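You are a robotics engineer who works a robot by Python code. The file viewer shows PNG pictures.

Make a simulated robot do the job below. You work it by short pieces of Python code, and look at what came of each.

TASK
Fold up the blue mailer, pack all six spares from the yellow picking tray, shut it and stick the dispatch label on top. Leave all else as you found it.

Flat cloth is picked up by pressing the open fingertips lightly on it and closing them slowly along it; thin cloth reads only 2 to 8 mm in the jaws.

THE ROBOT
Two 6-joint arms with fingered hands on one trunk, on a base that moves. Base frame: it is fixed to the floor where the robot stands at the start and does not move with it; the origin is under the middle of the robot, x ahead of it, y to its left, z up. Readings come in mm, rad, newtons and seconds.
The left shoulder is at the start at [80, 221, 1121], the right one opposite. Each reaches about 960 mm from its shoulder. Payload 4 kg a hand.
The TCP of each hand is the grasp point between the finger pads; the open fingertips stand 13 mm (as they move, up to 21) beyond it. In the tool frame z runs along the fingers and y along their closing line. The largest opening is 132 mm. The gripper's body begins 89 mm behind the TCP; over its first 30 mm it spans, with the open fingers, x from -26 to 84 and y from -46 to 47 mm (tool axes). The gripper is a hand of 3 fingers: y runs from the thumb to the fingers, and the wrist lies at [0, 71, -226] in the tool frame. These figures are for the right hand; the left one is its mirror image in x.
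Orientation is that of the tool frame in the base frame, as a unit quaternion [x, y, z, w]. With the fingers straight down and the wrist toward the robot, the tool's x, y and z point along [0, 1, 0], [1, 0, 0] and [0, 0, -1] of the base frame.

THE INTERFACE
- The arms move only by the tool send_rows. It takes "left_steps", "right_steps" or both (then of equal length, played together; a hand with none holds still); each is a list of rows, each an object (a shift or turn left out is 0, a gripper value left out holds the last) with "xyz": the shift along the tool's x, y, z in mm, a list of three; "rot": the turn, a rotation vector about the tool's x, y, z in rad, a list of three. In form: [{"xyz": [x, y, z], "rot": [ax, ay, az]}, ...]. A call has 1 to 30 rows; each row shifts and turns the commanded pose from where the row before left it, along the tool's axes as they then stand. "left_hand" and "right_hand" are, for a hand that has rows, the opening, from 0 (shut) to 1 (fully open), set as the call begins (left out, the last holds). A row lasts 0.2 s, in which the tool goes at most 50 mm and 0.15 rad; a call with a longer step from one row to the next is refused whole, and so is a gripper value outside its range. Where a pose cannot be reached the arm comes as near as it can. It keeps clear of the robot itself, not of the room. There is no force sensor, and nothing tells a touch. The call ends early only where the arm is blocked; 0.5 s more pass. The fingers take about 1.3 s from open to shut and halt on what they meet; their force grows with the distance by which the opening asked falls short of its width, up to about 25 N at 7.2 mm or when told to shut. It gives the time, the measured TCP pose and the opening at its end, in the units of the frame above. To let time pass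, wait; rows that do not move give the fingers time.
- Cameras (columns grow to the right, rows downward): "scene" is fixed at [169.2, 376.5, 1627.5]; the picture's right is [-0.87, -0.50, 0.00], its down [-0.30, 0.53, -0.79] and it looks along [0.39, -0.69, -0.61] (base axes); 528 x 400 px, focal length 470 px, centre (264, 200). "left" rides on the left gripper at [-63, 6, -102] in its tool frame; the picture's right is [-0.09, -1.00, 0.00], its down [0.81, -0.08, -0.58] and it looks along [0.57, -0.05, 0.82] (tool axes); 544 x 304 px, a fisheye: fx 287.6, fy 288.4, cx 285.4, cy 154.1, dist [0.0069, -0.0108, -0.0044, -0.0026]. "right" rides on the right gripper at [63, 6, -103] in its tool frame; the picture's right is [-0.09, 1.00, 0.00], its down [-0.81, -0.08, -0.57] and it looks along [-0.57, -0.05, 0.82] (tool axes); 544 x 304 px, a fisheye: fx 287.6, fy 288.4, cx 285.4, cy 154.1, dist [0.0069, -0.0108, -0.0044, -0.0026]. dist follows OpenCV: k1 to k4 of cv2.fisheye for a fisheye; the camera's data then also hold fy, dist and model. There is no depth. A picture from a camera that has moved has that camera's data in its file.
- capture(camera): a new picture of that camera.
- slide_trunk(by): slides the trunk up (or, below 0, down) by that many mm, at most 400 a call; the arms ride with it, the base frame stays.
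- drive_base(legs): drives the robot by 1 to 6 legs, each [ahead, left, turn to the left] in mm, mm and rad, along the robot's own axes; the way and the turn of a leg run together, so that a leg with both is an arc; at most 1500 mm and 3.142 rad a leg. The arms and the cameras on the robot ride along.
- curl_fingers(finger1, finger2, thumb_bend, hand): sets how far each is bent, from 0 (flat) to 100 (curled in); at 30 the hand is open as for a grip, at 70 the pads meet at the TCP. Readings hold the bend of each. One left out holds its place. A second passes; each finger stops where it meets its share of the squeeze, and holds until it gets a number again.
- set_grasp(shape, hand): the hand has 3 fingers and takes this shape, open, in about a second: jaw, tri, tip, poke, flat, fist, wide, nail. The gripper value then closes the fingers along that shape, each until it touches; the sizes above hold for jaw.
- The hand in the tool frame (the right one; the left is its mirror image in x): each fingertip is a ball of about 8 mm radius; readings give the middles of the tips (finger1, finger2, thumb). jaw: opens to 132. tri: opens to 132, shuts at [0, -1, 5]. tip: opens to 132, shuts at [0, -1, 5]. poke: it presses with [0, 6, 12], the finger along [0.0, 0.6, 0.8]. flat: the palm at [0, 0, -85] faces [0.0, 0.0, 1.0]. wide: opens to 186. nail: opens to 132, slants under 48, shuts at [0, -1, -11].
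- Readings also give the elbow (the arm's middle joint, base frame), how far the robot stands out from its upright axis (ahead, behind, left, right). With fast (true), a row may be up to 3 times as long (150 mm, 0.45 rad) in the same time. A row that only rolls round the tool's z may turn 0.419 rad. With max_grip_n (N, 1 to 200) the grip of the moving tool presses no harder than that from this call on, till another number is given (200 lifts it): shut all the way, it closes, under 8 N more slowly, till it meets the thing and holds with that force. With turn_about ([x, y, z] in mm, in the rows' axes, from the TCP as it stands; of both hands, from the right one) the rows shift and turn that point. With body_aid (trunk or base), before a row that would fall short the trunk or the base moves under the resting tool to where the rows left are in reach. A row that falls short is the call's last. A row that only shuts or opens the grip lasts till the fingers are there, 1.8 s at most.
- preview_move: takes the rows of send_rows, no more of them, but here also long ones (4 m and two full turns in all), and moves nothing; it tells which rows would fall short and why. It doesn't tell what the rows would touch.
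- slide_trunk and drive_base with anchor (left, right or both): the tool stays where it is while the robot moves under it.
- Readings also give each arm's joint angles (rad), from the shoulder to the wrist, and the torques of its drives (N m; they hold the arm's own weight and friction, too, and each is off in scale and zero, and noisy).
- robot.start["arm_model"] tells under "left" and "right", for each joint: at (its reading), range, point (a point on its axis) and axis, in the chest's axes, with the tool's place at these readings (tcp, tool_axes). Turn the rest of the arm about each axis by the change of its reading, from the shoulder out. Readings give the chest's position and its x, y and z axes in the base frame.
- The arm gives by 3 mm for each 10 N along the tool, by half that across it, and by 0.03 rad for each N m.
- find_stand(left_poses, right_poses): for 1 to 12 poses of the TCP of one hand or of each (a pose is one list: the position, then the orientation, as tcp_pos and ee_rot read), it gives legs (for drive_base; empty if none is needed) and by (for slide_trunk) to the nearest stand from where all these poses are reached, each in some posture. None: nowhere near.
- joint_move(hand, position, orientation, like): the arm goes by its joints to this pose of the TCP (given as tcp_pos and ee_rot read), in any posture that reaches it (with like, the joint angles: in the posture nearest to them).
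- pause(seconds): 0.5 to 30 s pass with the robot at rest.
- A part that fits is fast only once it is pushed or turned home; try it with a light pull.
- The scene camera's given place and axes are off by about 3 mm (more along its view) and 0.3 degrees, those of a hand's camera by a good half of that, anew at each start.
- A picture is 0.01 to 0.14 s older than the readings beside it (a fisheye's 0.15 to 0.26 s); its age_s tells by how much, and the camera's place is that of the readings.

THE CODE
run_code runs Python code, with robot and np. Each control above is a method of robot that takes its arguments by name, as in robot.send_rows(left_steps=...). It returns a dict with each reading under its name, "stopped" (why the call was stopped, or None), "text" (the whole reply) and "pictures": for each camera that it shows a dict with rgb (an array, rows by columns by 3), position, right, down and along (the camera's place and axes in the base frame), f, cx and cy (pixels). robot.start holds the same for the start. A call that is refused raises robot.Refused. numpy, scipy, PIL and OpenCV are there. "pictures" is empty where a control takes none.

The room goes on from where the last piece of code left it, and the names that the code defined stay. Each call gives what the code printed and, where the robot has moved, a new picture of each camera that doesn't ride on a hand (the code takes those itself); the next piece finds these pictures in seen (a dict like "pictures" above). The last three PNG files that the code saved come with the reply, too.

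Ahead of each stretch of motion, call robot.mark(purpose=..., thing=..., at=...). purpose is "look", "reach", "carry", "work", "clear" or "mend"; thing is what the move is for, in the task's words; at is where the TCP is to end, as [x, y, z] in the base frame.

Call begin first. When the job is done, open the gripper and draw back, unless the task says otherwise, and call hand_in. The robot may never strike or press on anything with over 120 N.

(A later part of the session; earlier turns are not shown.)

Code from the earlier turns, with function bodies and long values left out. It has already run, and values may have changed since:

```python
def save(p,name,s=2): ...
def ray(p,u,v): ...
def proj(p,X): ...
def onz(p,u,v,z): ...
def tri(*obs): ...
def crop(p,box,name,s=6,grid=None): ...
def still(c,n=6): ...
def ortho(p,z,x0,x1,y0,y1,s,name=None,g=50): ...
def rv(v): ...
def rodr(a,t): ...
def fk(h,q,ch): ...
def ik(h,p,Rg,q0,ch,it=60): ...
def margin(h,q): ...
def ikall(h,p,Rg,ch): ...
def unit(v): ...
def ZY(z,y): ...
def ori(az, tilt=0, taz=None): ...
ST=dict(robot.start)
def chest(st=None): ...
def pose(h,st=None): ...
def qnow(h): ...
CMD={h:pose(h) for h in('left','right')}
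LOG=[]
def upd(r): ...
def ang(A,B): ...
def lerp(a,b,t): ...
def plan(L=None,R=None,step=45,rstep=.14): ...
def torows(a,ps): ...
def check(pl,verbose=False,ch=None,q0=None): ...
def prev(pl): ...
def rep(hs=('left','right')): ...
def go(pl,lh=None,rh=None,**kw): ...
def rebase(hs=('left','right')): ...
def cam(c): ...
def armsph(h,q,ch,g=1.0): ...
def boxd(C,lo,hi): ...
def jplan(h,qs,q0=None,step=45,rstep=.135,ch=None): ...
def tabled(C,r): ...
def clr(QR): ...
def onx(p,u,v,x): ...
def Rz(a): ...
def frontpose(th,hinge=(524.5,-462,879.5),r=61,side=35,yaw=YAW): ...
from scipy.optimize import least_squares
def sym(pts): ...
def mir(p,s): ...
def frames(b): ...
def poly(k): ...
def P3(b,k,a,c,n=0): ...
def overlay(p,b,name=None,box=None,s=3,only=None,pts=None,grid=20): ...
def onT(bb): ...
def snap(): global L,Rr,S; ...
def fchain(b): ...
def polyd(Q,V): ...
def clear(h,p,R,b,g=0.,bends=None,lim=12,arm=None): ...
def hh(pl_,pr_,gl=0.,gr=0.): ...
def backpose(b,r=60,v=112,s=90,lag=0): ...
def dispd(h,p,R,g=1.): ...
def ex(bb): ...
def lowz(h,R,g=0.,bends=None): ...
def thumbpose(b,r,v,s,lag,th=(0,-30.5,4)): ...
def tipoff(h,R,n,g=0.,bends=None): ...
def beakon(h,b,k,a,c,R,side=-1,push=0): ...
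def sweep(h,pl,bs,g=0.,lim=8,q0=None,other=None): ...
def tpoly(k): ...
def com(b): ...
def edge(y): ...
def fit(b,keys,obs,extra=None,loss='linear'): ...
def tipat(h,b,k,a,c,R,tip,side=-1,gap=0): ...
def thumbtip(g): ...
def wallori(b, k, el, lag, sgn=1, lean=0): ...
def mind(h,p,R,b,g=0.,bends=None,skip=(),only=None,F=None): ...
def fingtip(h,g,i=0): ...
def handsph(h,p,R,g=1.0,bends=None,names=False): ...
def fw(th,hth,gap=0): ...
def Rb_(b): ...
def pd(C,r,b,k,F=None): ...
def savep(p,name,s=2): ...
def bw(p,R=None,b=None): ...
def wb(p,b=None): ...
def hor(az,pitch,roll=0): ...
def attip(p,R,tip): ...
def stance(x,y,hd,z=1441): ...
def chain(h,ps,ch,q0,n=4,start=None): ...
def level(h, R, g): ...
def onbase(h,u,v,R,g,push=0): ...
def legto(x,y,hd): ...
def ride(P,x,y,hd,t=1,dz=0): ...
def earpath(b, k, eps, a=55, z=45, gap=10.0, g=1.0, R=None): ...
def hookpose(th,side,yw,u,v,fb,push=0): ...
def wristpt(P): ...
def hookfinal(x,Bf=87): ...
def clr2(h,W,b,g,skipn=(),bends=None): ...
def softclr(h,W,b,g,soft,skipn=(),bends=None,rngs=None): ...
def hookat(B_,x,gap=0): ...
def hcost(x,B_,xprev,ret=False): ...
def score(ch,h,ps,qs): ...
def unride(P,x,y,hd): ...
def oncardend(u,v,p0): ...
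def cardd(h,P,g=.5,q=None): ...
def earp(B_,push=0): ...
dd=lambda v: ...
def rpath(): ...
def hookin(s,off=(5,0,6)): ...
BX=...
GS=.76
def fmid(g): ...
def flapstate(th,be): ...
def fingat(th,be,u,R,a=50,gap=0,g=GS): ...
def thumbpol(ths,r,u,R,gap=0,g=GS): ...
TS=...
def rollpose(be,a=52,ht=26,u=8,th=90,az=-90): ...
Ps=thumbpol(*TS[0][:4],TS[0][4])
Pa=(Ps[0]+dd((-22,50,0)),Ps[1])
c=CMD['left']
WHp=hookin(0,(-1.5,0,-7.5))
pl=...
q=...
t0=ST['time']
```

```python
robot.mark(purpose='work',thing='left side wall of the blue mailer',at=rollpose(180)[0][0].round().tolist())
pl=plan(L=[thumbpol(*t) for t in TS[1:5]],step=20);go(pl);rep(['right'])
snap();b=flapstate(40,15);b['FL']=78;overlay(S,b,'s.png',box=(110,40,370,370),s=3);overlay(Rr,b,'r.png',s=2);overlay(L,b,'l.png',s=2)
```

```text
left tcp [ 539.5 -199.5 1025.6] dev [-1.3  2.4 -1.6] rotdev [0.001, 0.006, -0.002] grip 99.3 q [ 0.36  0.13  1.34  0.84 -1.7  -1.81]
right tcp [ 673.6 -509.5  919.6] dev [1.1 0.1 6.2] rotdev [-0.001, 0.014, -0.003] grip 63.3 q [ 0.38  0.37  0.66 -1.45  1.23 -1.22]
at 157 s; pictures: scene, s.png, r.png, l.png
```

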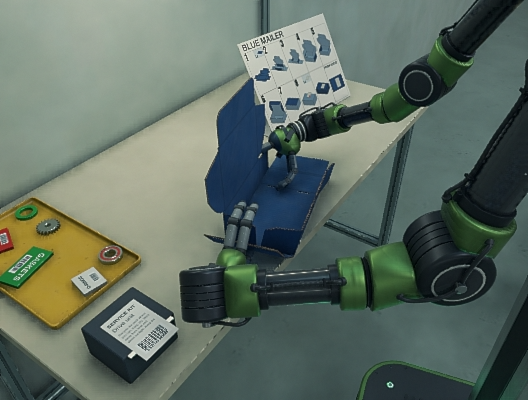

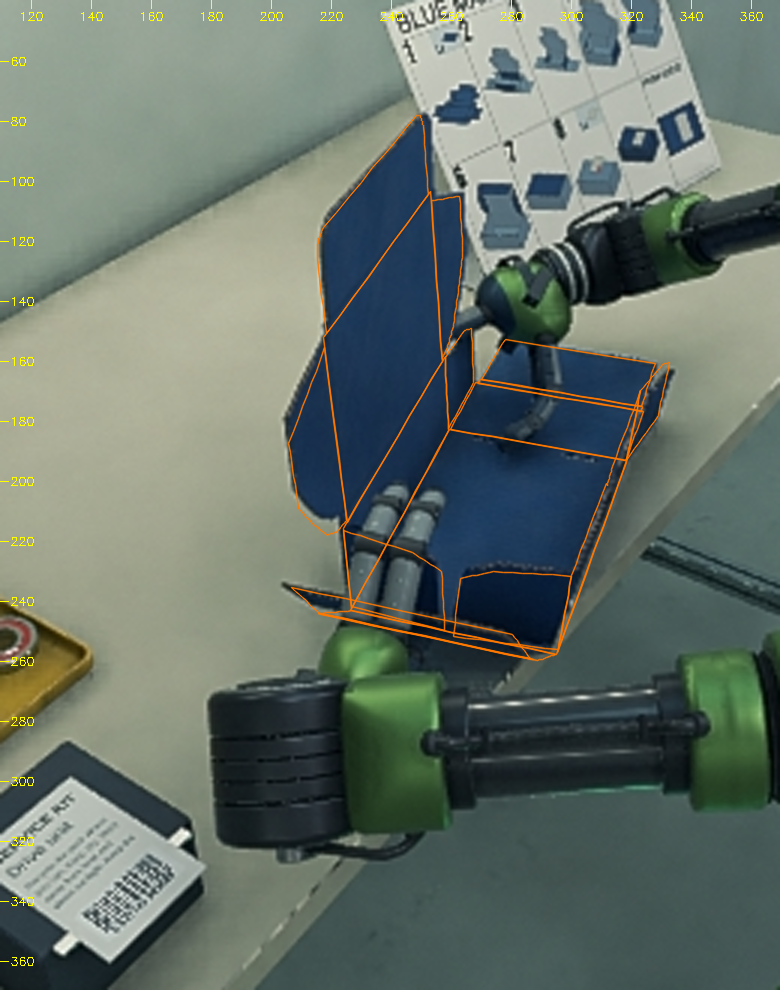

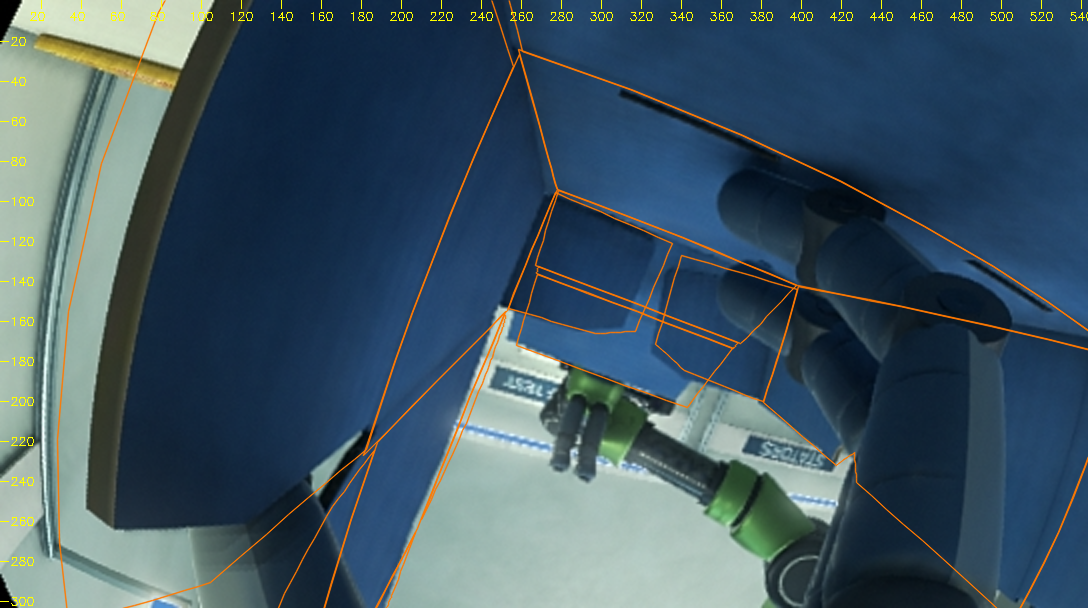

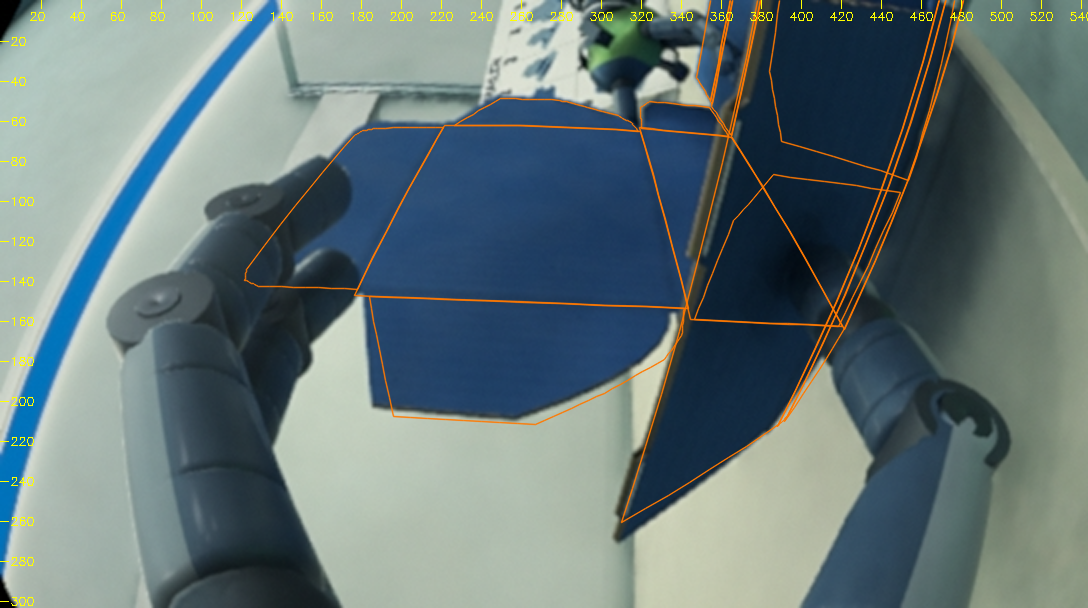

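```python
TS2=[(59,122,6,hor(-87,-1),0),(71,113,8,hor(-87,-3),0),(81,96,8,hor(-87,-5),0),(87,76,8,hor(-86,-6),0),(89,60,8,hor(-86,-6),0)]
pl=plan(L=[thumbpol(*t) for t in TS2],step=20);print([round(dispd('left',*P,GS)) for P in pl['left']]);go(pl);rep(['right'])
snap();b=flapstate(89,0);overlay(S,b,'s.png',box=(150,100,370,330),s=4);overlay(Rr,b,'r.png',box=(220,60,440,260),s=4);overlay(L,b,'l.png',s=2)
```

```text
[59, 67, 72, 76, 72, 69, 64, 59, 45]
left tcp [ 566.9 -271.6  998.6] dev [-1.1  3.2 -1. ] rotdev [0.001, -0.002, 0.001] grip 102.5 q [ 0.2   0.15  1.17  0.98 -1.48 -1.82]
right tcp [ 673.3 -508.3  919.4] dev [0.8 1.3 6. ] rotdev [-0.002, 0.011, -0.003] grip 63.5 q [ 0.38  0.37  0.66 -1.45  1.23 -1.22]
at 160 s; pictures: scene, s.png, r.png, l.png
```

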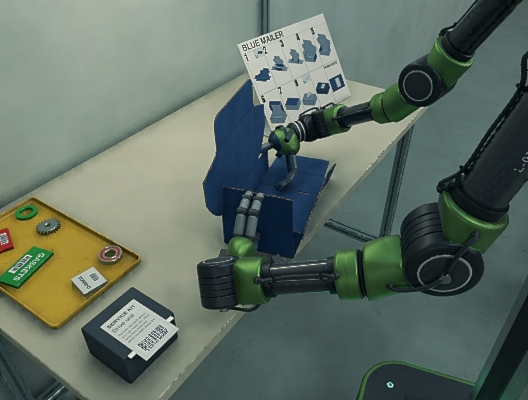

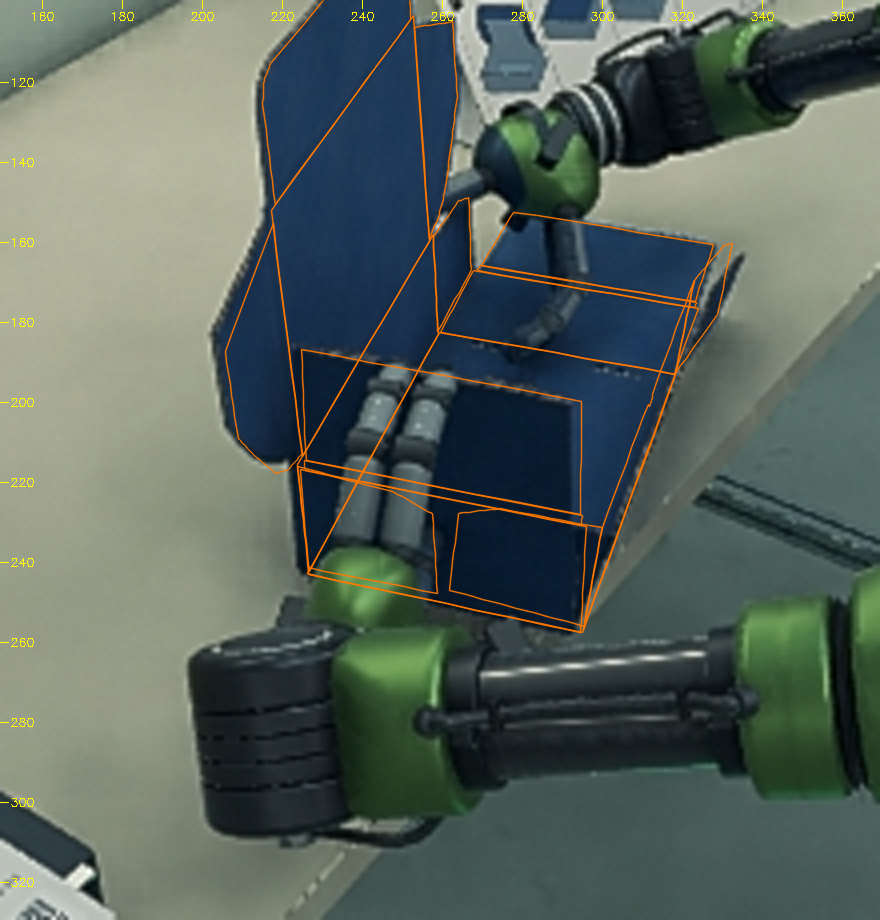

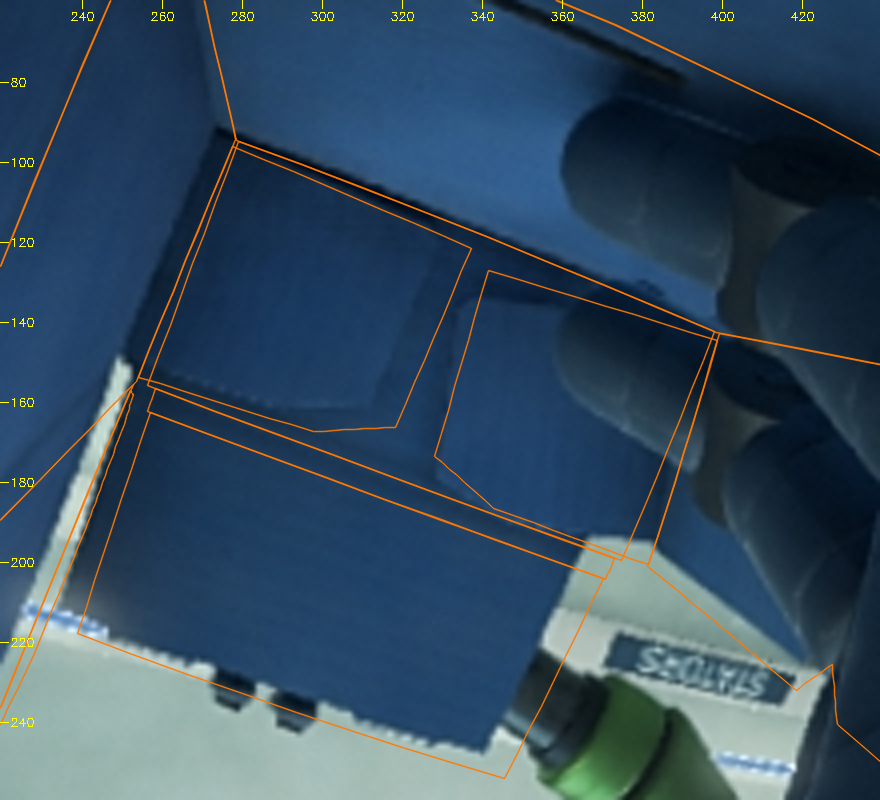

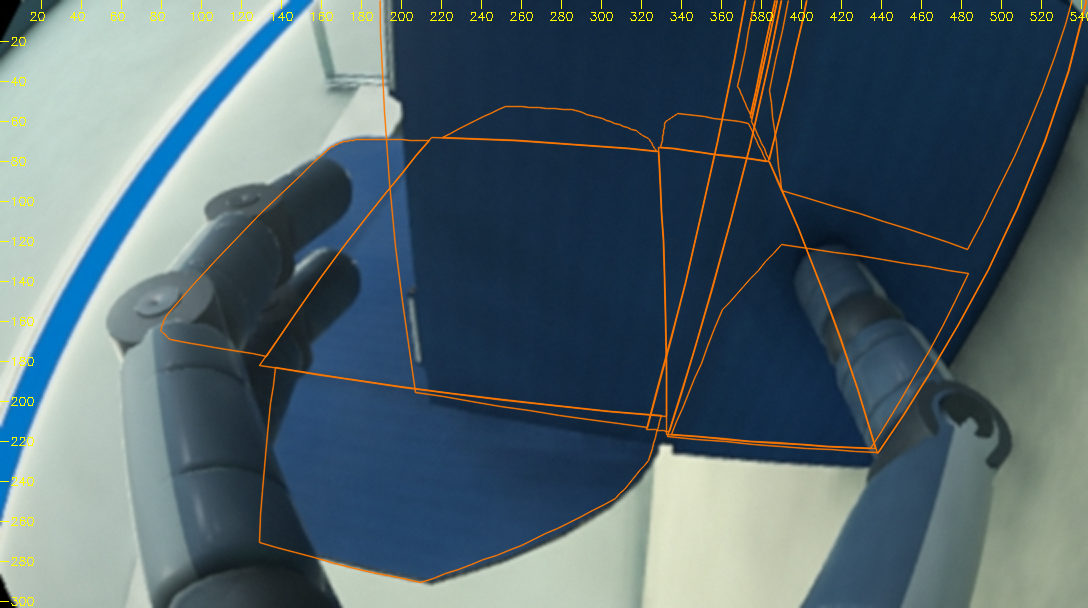

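```python
b=flapstate(87,0);b['F']=80
obs=[(Rr,'IL',77,-76,235.5,213),(Rr,'IL',77,76,341,247.5),(Rr,'OL',0,-81.5,274,91),(Rr,'FL',79,2.5,335,134),(Rr,'FL',79,62,328,176),(Rr,'BL',79,-2.5,329,121),(Rr,'BL',79,-62,311,161),(Rr,'BL',0,-78,250,149),(Rr,'FL',0,78,383,195),
(S,'IL',77,-76,223,187),(S,'IL',77,76,292,200.5),(S,'OL',0,-81.5,224.5,243),(S,'OL',0,81.5,293,257.5),(S,'FR',79,-62,335.5,163),(S,'IR',77,76,278.5,152),(S,'DL',73,-122,202,183),(L,'IL',77,-76,215,200.5),(L,'OL',80,-81.5,335,222),(L,'DL',73,-122,130,271),(L,'DL',73,-68,212,291)]
b2=fit(b,['x','y','yaw','roll','F','FL','B','BL','lid','OL','IL'],obs,loss='soft_l1')
overlay(Rr,b2,'r.png',box=(220,60,440,260),s=4);overlay(L,b2,'l.png',s=2)
print(wb(pose('left')[0]+pose('left')[1]@np.array(ST['left_fingertips'][2]),b2))
```

```text
{'x': 596.1, 'y': -420.4, 'yaw': 11.4, 'roll': -0.3, 'F': 77.9, 'FL': 71.4, 'B': 87.6, 'BL': 76.5, 'lid': 1.5, 'OL': 88.2, 'IL': 1.2} res [1.8 2.4 1.  1.1 0.3 1.1 0.4 1.6 2.8 0.9 0.3 0.9 1.  1.2 0.7 4.7 3.7 1.6 1.2 0.8]
[  2.44 140.4   55.19]
at 160 s; pictures: r.png, l.png
```

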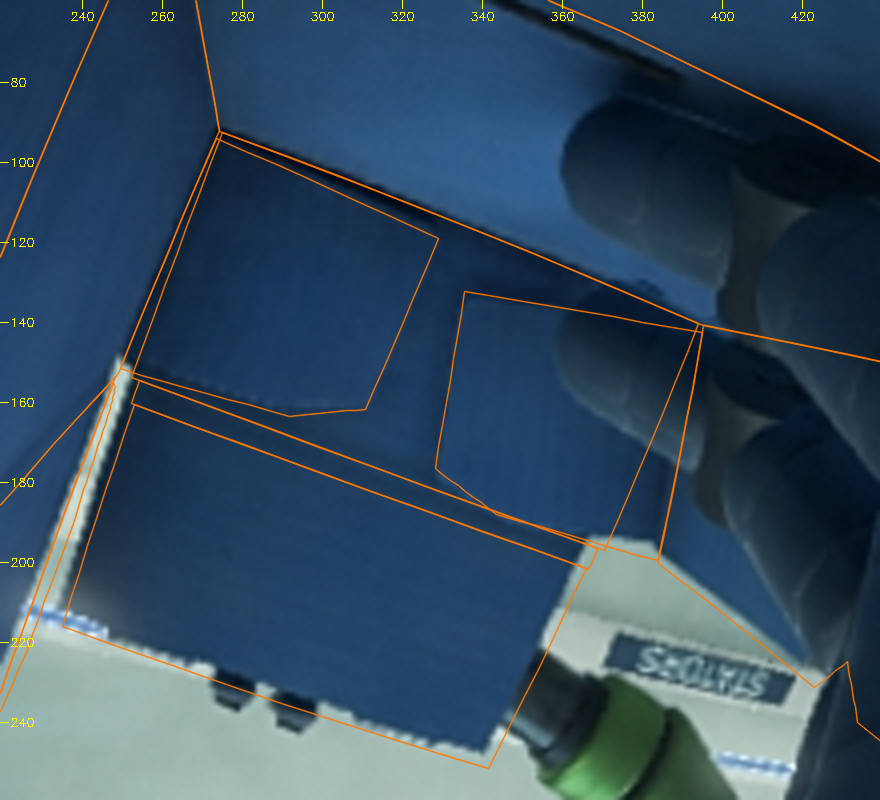

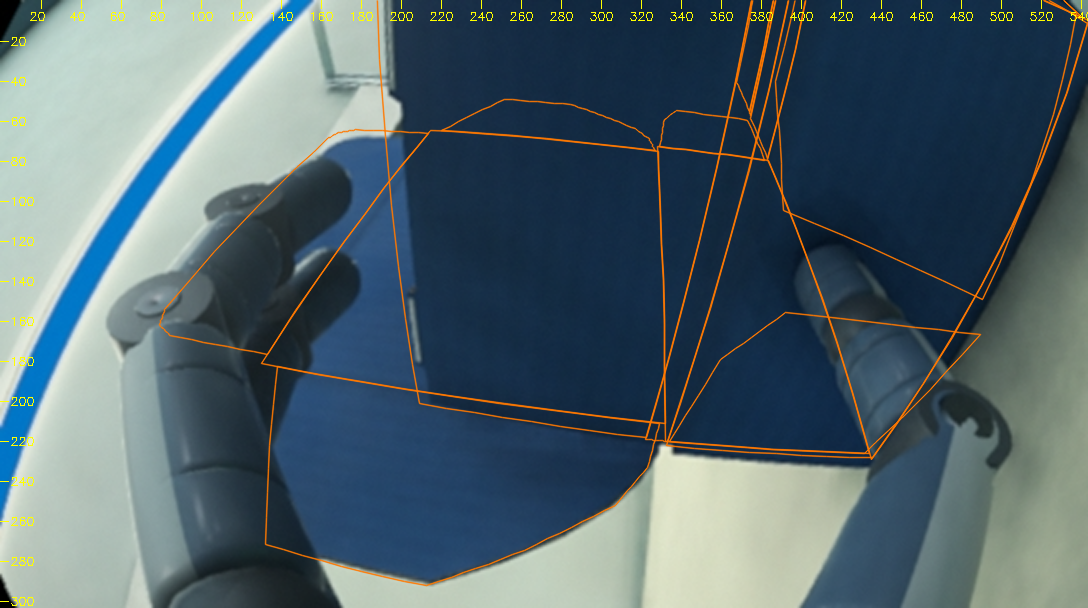

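```python
for k in('x','y','yaw','B','lid'):BX[k]=b2[k]
BX['F']=80
CMD['left']=(CMD['left'][0]+[-.8,2.7,-1.4],CMD['left'][1])
def rollg(be,g,ht=27,u=6,az=-88,th=90):
    # thumb on the outer wall, fingers on the inner wall wherever the opening g puts them
    D=2*fchain(70-40*g)[2][0]+1;b=dict(flapstate(th,be),x=0,y=0,z=0,yaw=0);t=P3(b,'OL',ht,-u,-9.2)
    As=np.linspace(20,90,141);f=[P3(b,'IL',a,-u,-9.2) for a in As];i=int(np.argmin([abs(np.linalg.norm(x-t)-D) for x in f]));d=f[i]-t
    pitch=np.degrees(np.arctan2(-d[1],d[2]));return bw(*attip(t,hor(az,pitch),thumbtip(g))),As[i],pitch
W=[thumbpol(89,44,6,hor(-86,-4)),thumbpol(89.5,30,6,hor(-86,0))]+[rollg(be,GS)[0] for be in(15,30,45,58)]
print([rollg(be,GS)[1:] for be in(0,30,58)])
pl=plan(L=W,step=18);check(pl);print([round(dispd('left',*P,GS)) for P in pl['left']])
go(pl);rep(['right'])
snap();b=flapstate(89,58);b['F']=80;overlay(S,b,'s.png',box=(150,100,370,330),s=4);overlay(Rr,b,'r.png',box=(220,60,440,260),s=4);overlay(L,b,'l.png',s=2)
```

```text
[(np.float64(56.0), np.float64(-0.0)), (np.float64(55.0), np.float64(15.254397908129185)), (np.float64(61.5), np.float64(31.024723964254324))]
left rows 7 margin 0.47 err 0.0 jump 0.14 |q6|min 1.42 elbow zmin 1172 q [-0.08  0.15  1.44  0.33 -1.54 -1.43]
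[34, 37, 63, 89, 102, 115, 140]
left tcp [ 580.8 -309.9  963.6] dev [-0.2  0.6  1.7] rotdev [-0.011, -0.004, -0.003] grip 100.4 q [-0.07  0.14  1.45  0.34 -1.54 -1.44]
right tcp [ 673.4 -508.5  919.5] dev [0.9 1.1 6.1] rotdev [-0.006, 0.011, -0.002] grip 63.4 q [ 0.38  0.37  0.66 -1.45  1.23 -1.22]
at 162 s; pictures: scene, s.png, r.png, l.png
```

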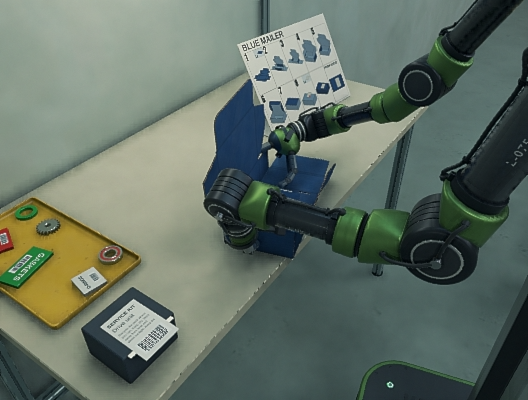

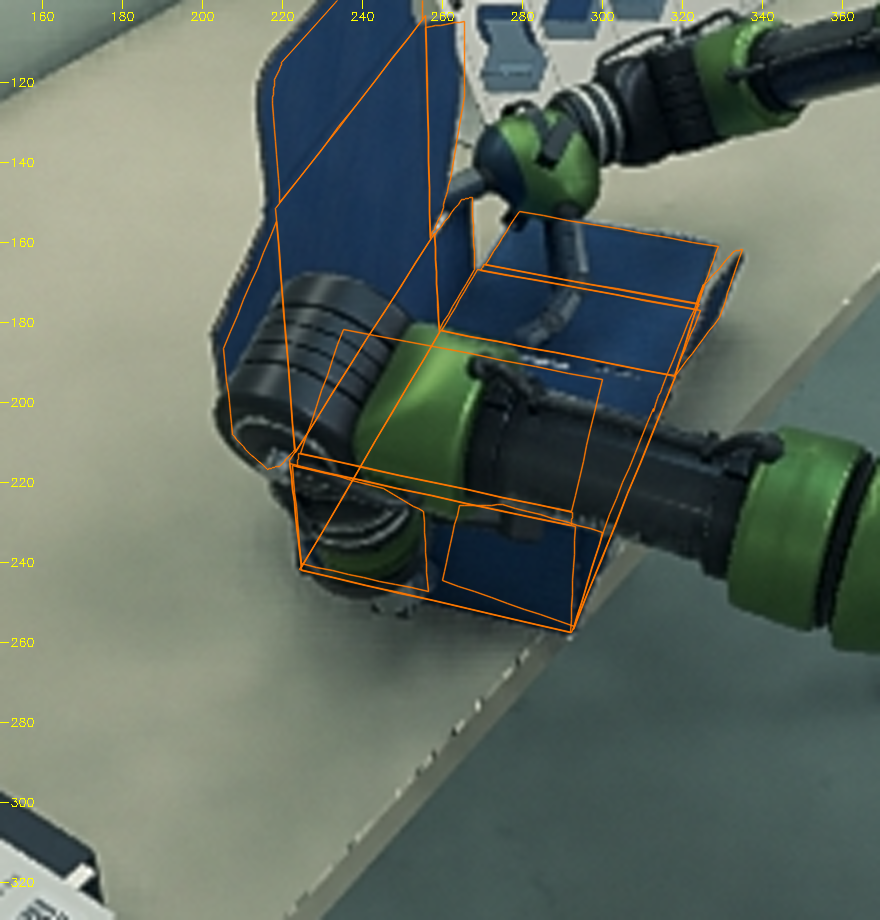

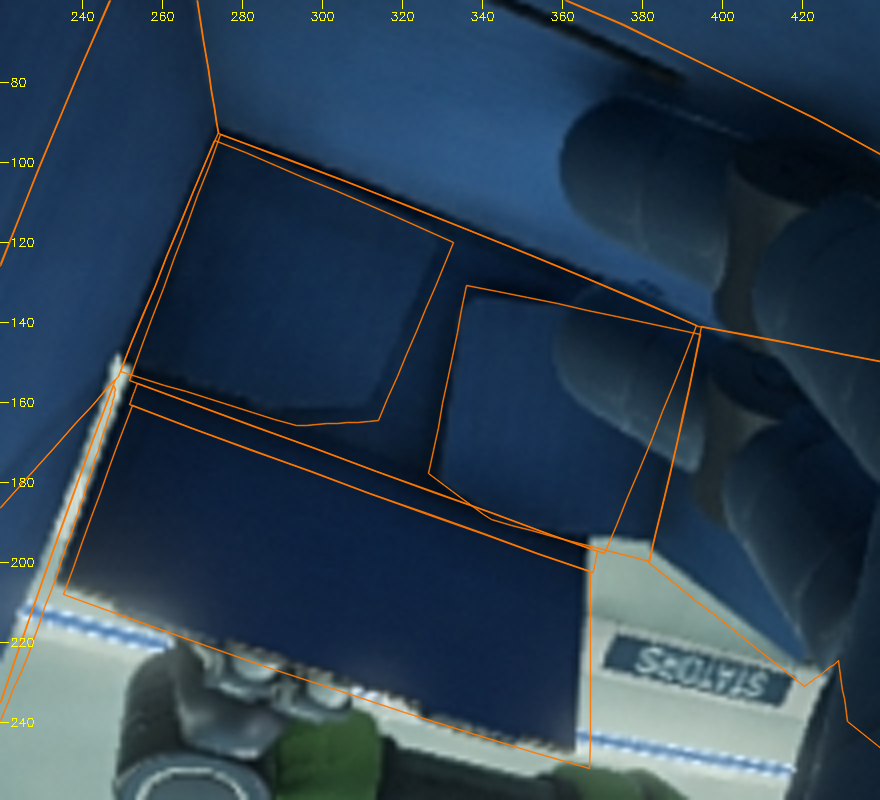

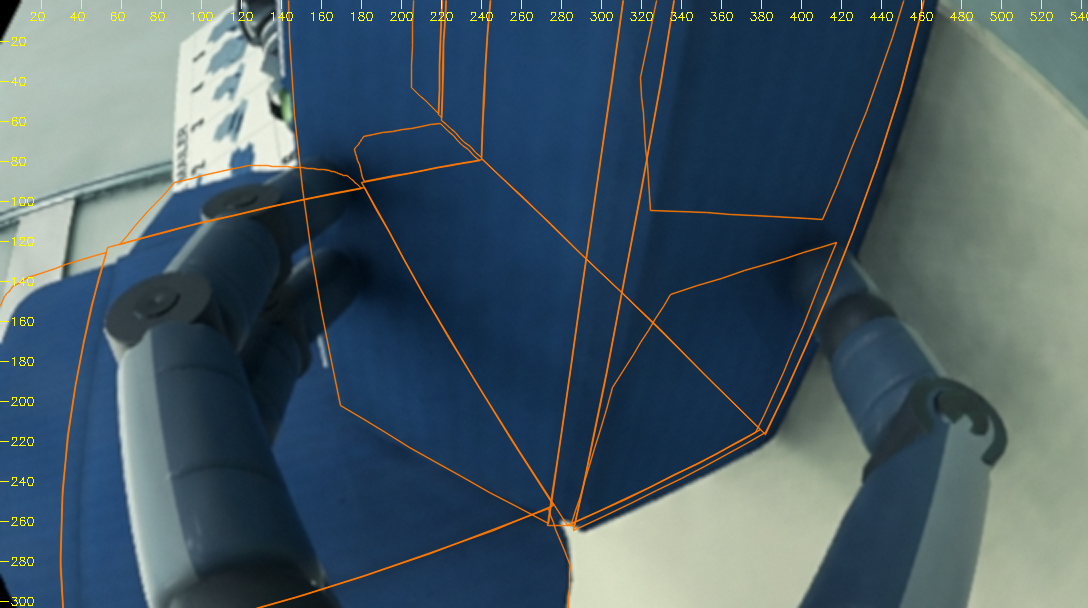

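```python
def rollseq(b0,b1,g0,g1,n=7,**kw):
    o=[rollg(b0+(b1-b0)*(i+1)/n,g0+(g1-g0)*min(1,(i+1)/6.5),**kw) for i in range(n)];print([(round(x[1]),round(x[2])) for x in o]);return [x[0] for x in o]
W=rollseq(58,122,GS,.46);pl={'left':W};check(pl)
go(pl,lh=.46);rep(['right'])
snap();b=flapstate(89,122);b['F']=82;overlay(S,b,'s.png',box=(150,100,370,330),s=4);overlay(Rr,b,'r.png',box=(220,60,440,260),s=4);overlay(L,b,'l.png',s=2)
```

```text
[(58, 35), (56, 39), (53, 43), (52, 47), (50, 51), (50, 55), (58, 64)]
left rows 7 margin 0.28 err 0.0 jump 0.14 |q6|min 1.55 elbow zmin 1172 q [-0.35  0.25  1.38 -0.22 -1.73 -1.18]
Traceback (most recent call last):
  File "code111", line 4, in <module>
    go(pl,lh=.46);rep(['right'])
    ~~^^^^^^^^^^^
  File "code6", line 50, in go
    r=upd(robot.send_rows(**a,**kw))
          ~~~~~~~~~~~~~~~^^^^^^^^^^
Refused: row 7 steps farther than a row can; nothing moved
at 162 s; pictures: scene
```

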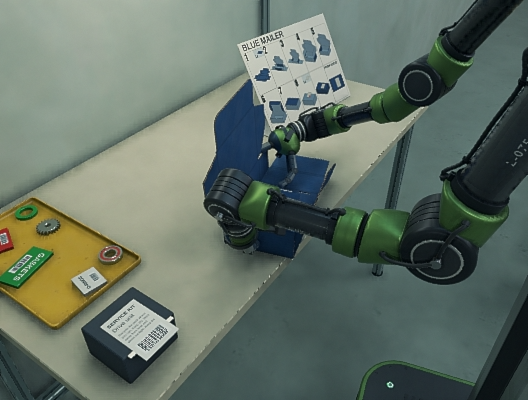

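```python
def rollseq(b0,b1,g0,g1,n=7,**kw):
    o=[rollg(b0+(b1-b0)*(i+1)/n,g0+(g1-g0)*(i+1)/n,**kw) for i in range(n)];print([(round(x[1]),round(x[2])) for x in o]);return [x[0] for x in o]
W=rollseq(58,121,GS,.46);pl={'left':W};check(pl)
go(pl,lh=.46);rep(['right'])
snap();b=flapstate(89,121);b['F']=82;overlay(S,b,'s.png',box=(150,100,370,330),s=4);overlay(Rr,b,'r.png',box=(220,60,440,260),s=4);overlay(L,b,'l.png',s=2)
```

```text
[(58, 35), (56, 39), (54, 43), (54, 47), (54, 52), (54, 57), (56, 62)]
left rows 7 margin 0.29 err 0.0 jump 0.09 |q6|min 1.55 elbow zmin 1172 q [-0.34  0.24  1.39 -0.2  -1.72 -1.18]
left tcp [ 583.4 -316.8  942.1] dev [ 1.  -0.5 10.2] rotdev [-0.038, -0.021, -0.007] grip 75.9 q [-0.32  0.22  1.44 -0.17 -1.72 -1.21]
right tcp [ 673.2 -508.6  919.6] dev [0.7 1.  6.2] rotdev [-0.005, 0.008, -0.002] grip 63.7 q [ 0.38  0.38  0.65 -1.44  1.23 -1.23]
at 167 s; pictures: scene, s.png, r.png, l.png
```

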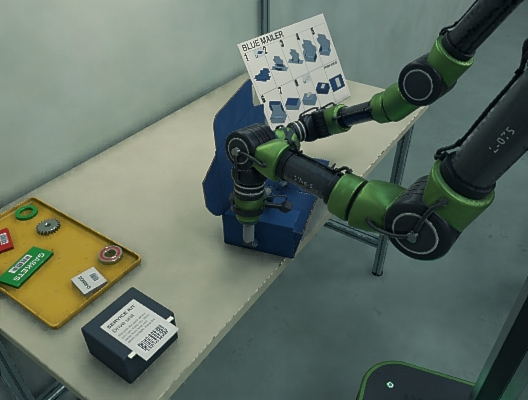

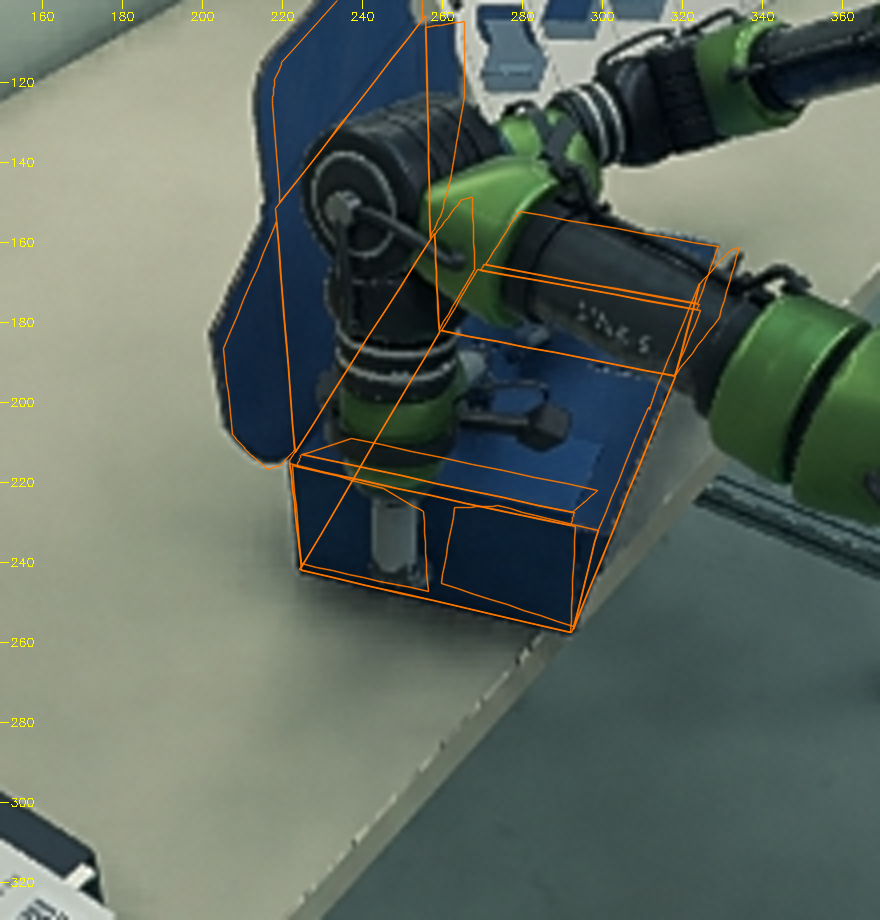

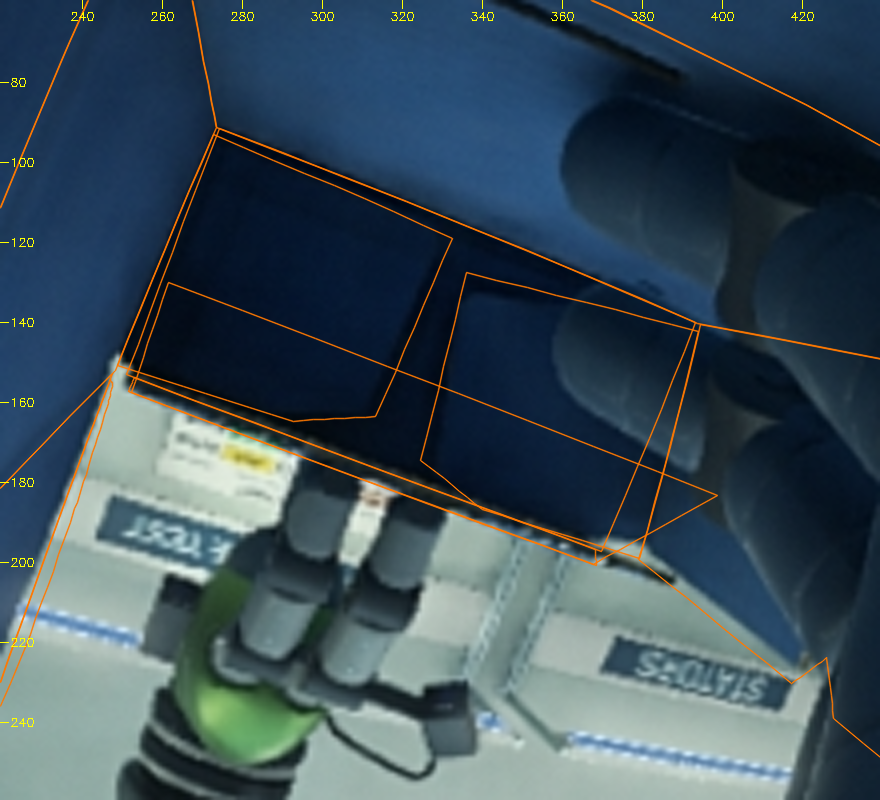

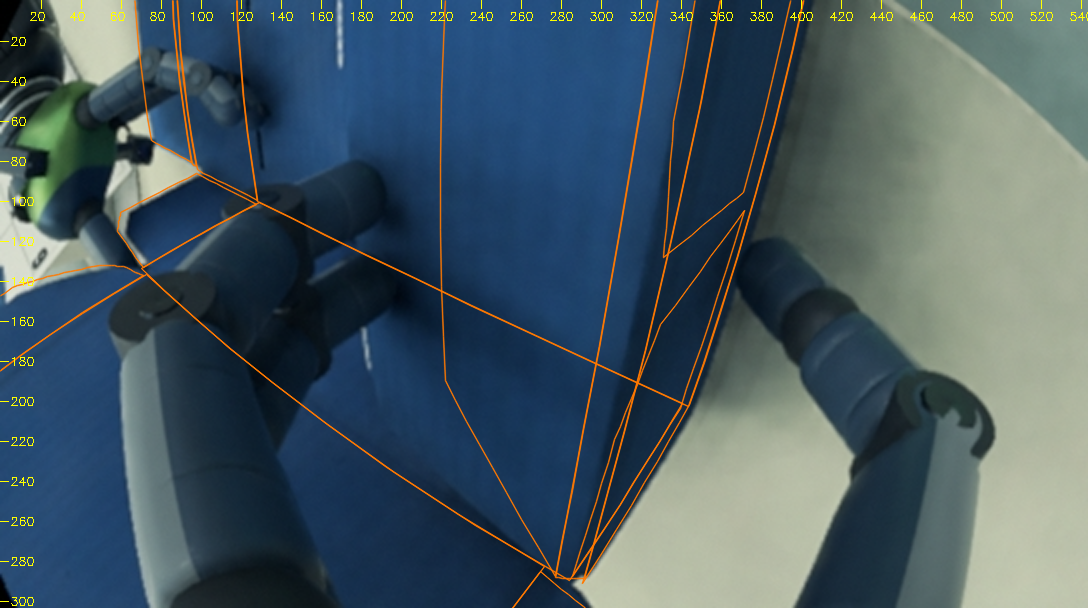

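```python
def enh(p,box,name,s=6,gam=.55,grid=10):
    q=dict(p);a=(p['rgb'].astype(float)/255);x0,y0,x1,y1=box;m=np.percentile(a[y0:y1,x0:x1],80);q['rgb']=(np.clip(a/m,0,1)**gam*255).astype(np.uint8);crop(q,box,name,s=s,grid=grid)
enh(Rr,(235,80,430,230),'r.png',s=6);enh(L,(150,0,430,304),'l.png',s=4);enh(S,(212,195,312,262),'s.png',s=10)
print(ST['left_bend'],ST['left_fingertips'],ST['left_joint torques'])
print([wb(pose('left')[0]+pose('left')[1]@np.array(t)).round(1) for t in ST['left_fingertips']])
```

```text
[46.0, 46.0, 47.0] [[-11.1, 49.3, 3.4], [11.5, 48.8, 4.1], [0.4, -45.3, 5.0]] [-1.84, 5.66, 0.75, 0.52, -0.92, 0.27, 0.23]
[array([-2.1, 59.3, 80.8]), array([20.5, 60. , 80.2]), array([  7.7, 140.8,  32.4])]
at 167 s; pictures: r.png, l.png, s.png
```

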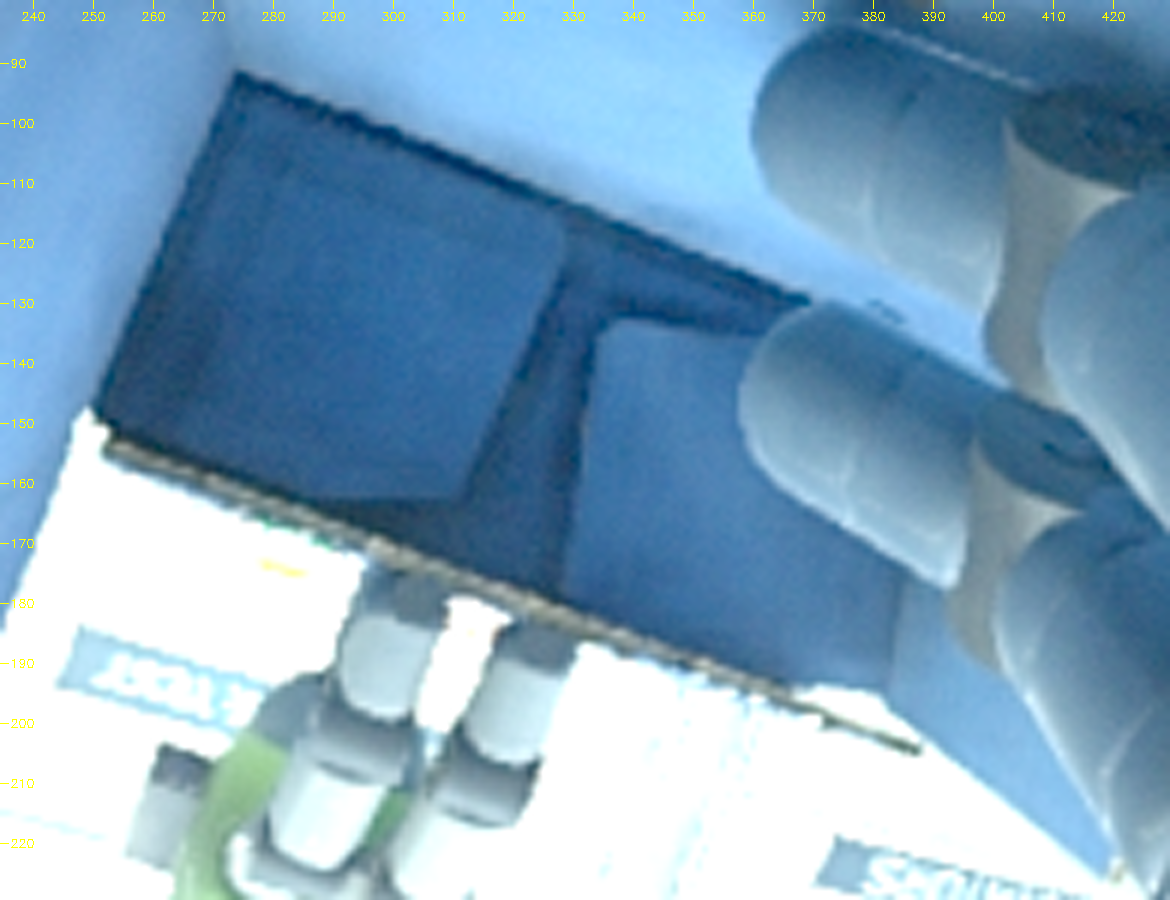

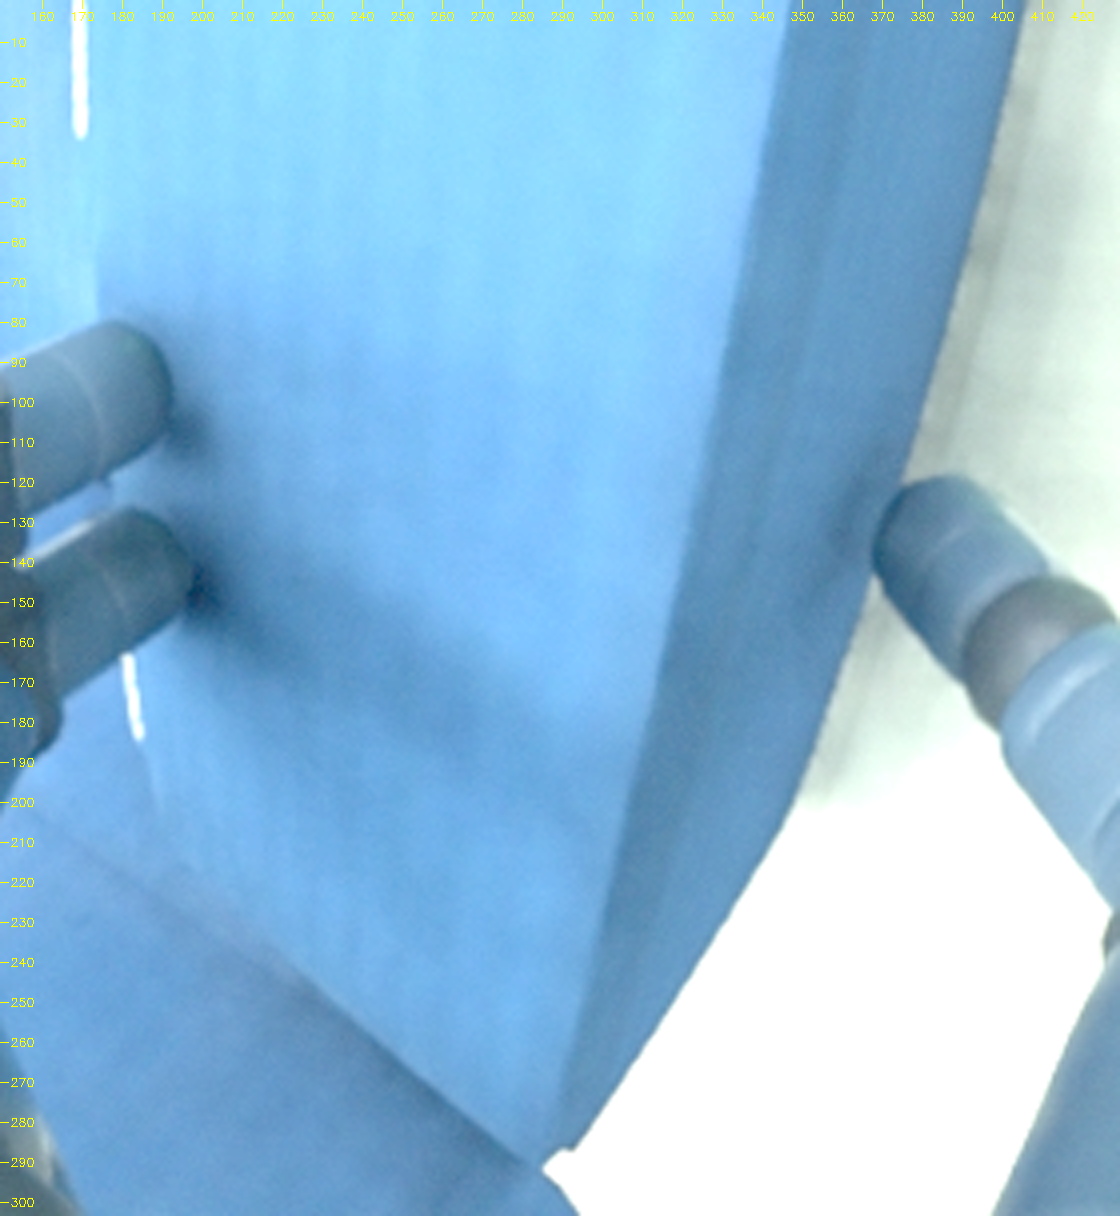

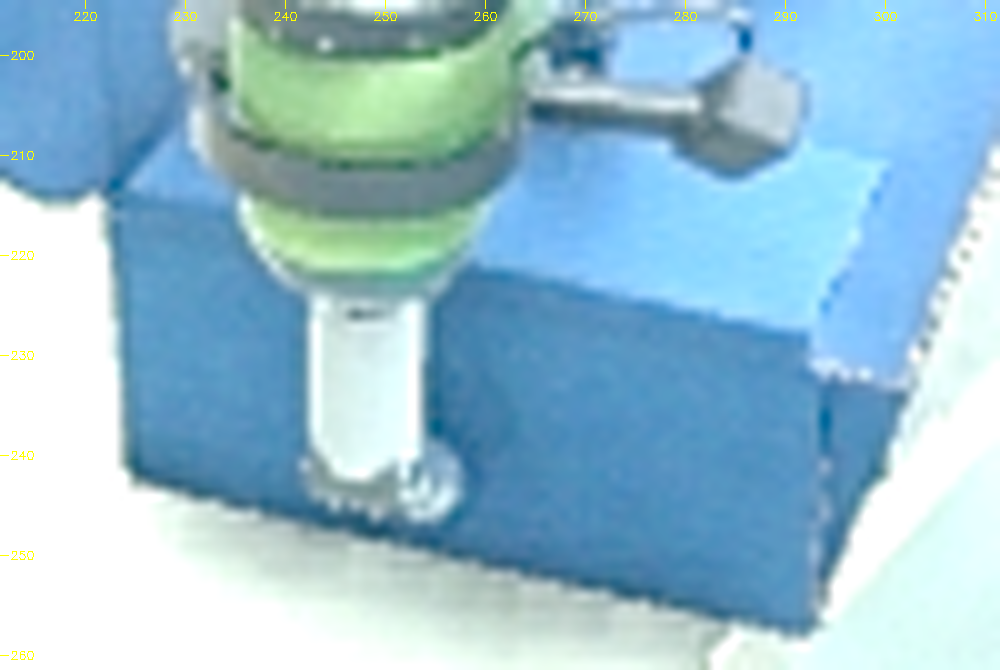

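```python
def linefit(obs,x0,b=None):
    us=np.linspace(-85,85,171)
    def res(x):
        X=np.array([bw((u,x[0],x[1]),b=b) for u in us]);r=[]
        for p,u,v in obs:
            uv=proj(p,X);i=np.linalg.norm(uv-[u,v],axis=1).argmin();i=min(max(i,1),len(us)-2);t=unit(uv[i+1]-uv[i-1]);r.append(t[0]*(v-uv[i,1])-t[1]*(u-uv[i,0]))
        return r
    s=least_squares(res,x0);return s.x.round(1),np.round(s.fun,1)
print('fold',linefit([(S,226,213.7),(S,260,221),(S,292,227.4),(L,347,0),(L,327,110),(L,305,215)],[127,85]))
print('IL tip',linefit([(L,173,60),(L,187,190),(Rr,255,155),(Rr,385,203.5),(S,299,210.3)],[55,70]))
print('OL bottom',linefit([(S,225,242),(S,292,257.5),(L,405,0),(L,385,80),(L,350,200),(Rr,276,91),(Rr,360,126)],[128,0]))
for r in LOG[-5:]:print(r['time'],r['left_joint torques'],r['left_grip_width'])
print(wb(L['position']),wb(Rr['position']))
```

```text
fold (array([128.2,  88.5]), array([-0.2, -0.2,  0.3,  0.9, -0.1, -1.2]))
IL tip (array([47.9, 69.3]), array([-0. , -0.3,  0.1, -0.1,  1.4]))
OL bottom (array([129.1,  -0.5]), array([ 0.8,  0.8,  0.5,  0.7, -2. ,  1. , -0.4]))
155.3 [0.14, 8.09, 0.64, 6.09, 0.8, -0.28, 0.07] 99.8
157.5 [-0.08, 11.54, 0.83, 7.08, 1.26, 0.02, -0.02] 99.3
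159.9 [-0.53, 9.49, 1.07, 6.28, 0.73, -0.33, -0.04] 102.5
162.0 [-1.67, 11.31, 0.86, 7.44, 0.7, 0.17, 0.0] 100.4
164.0 [-1.84, 5.66, 0.75, 0.52, -0.92, 0.27, 0.23] 75.9
[-58.04 147.69 149.6 ] [  63.17 -222.02   30.9 ]
at 167 s; pictures: none, as the robot has not moved
```

```python
def boxray(p,u,v,axis,val,b=None):
    o,d=ray(p,u,v);o2=wb(o,b);d2=wb(o+d,b)-o2;return (o2+d2*(val-o2[axis])/d2[axis]).round(1)
print('rear tip',boxray(Rr,251.5,154,1,50),boxray(L,190,205,2,70),'front tip',boxray(Rr,387.5,204,1,50),boxray(S,300,210.3,2,70))
print('rear root',boxray(L,286,291,1,128.2),boxray(L,293,287,1,128.2),'front root',boxray(S,292.5,227.5,1,128.2))
print('FL bottom tip',boxray(Rr,334,133,1,123.5),'root top',boxray(Rr,383,194.5,1,123.5),'BL tip',boxray(Rr,329,120,1,123.5),boxray(Rr,311,162,1,123.5),'BL root top',boxray(Rr,249.5,148,1,123.5))
r=robot.capture(camera='left');upd(r);rep();print(ST['time'],ST['left_bend'],ST['left_joint torques']);print(r['text'][:1500])
snap();enh(Rr,(235,80,430,230),'r.png',s=6);enh(L,(150,0,430,304),'l.png',s=4)
```

```text
rear tip [76.7 50.  69.7] [73.9 49.7 70. ] front tip [-70.9  50.   69.3] [-74.2  43.   70. ]
rear root [ 69.7 128.2  87.2] [ 82.4 128.2  76.8] front root [-79.5 128.2  89.4]
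FL bottom tip [ -4.2 123.5  20.7] root top [-95.4 123.5  70. ] BL tip [  7.3 123.5   8.3] [  9.3 123.5  63.7] BL root top [ 85.2 123.5  74.2]
left tcp [ 583.4 -316.8  942.1] dev [ 1.  -0.5 10.2] rotdev [-0.038, -0.021, -0.007] grip 75.9 q [-0.32  0.22  1.44 -0.17 -1.72 -1.21]
right tcp [ 673.2 -508.6  919.6] dev [0.7 1.  6.2] rotdev [-0.005, 0.008, -0.002] grip 63.7 q [ 0.38  0.38  0.65 -1.44  1.23 -1.23]
164.0 [46.0, 46.0, 47.0] [-1.84, 5.66, 0.75, 0.52, -0.92, 0.27, 0.23]
taken
at 171 s; pictures: r.png, l.png
```

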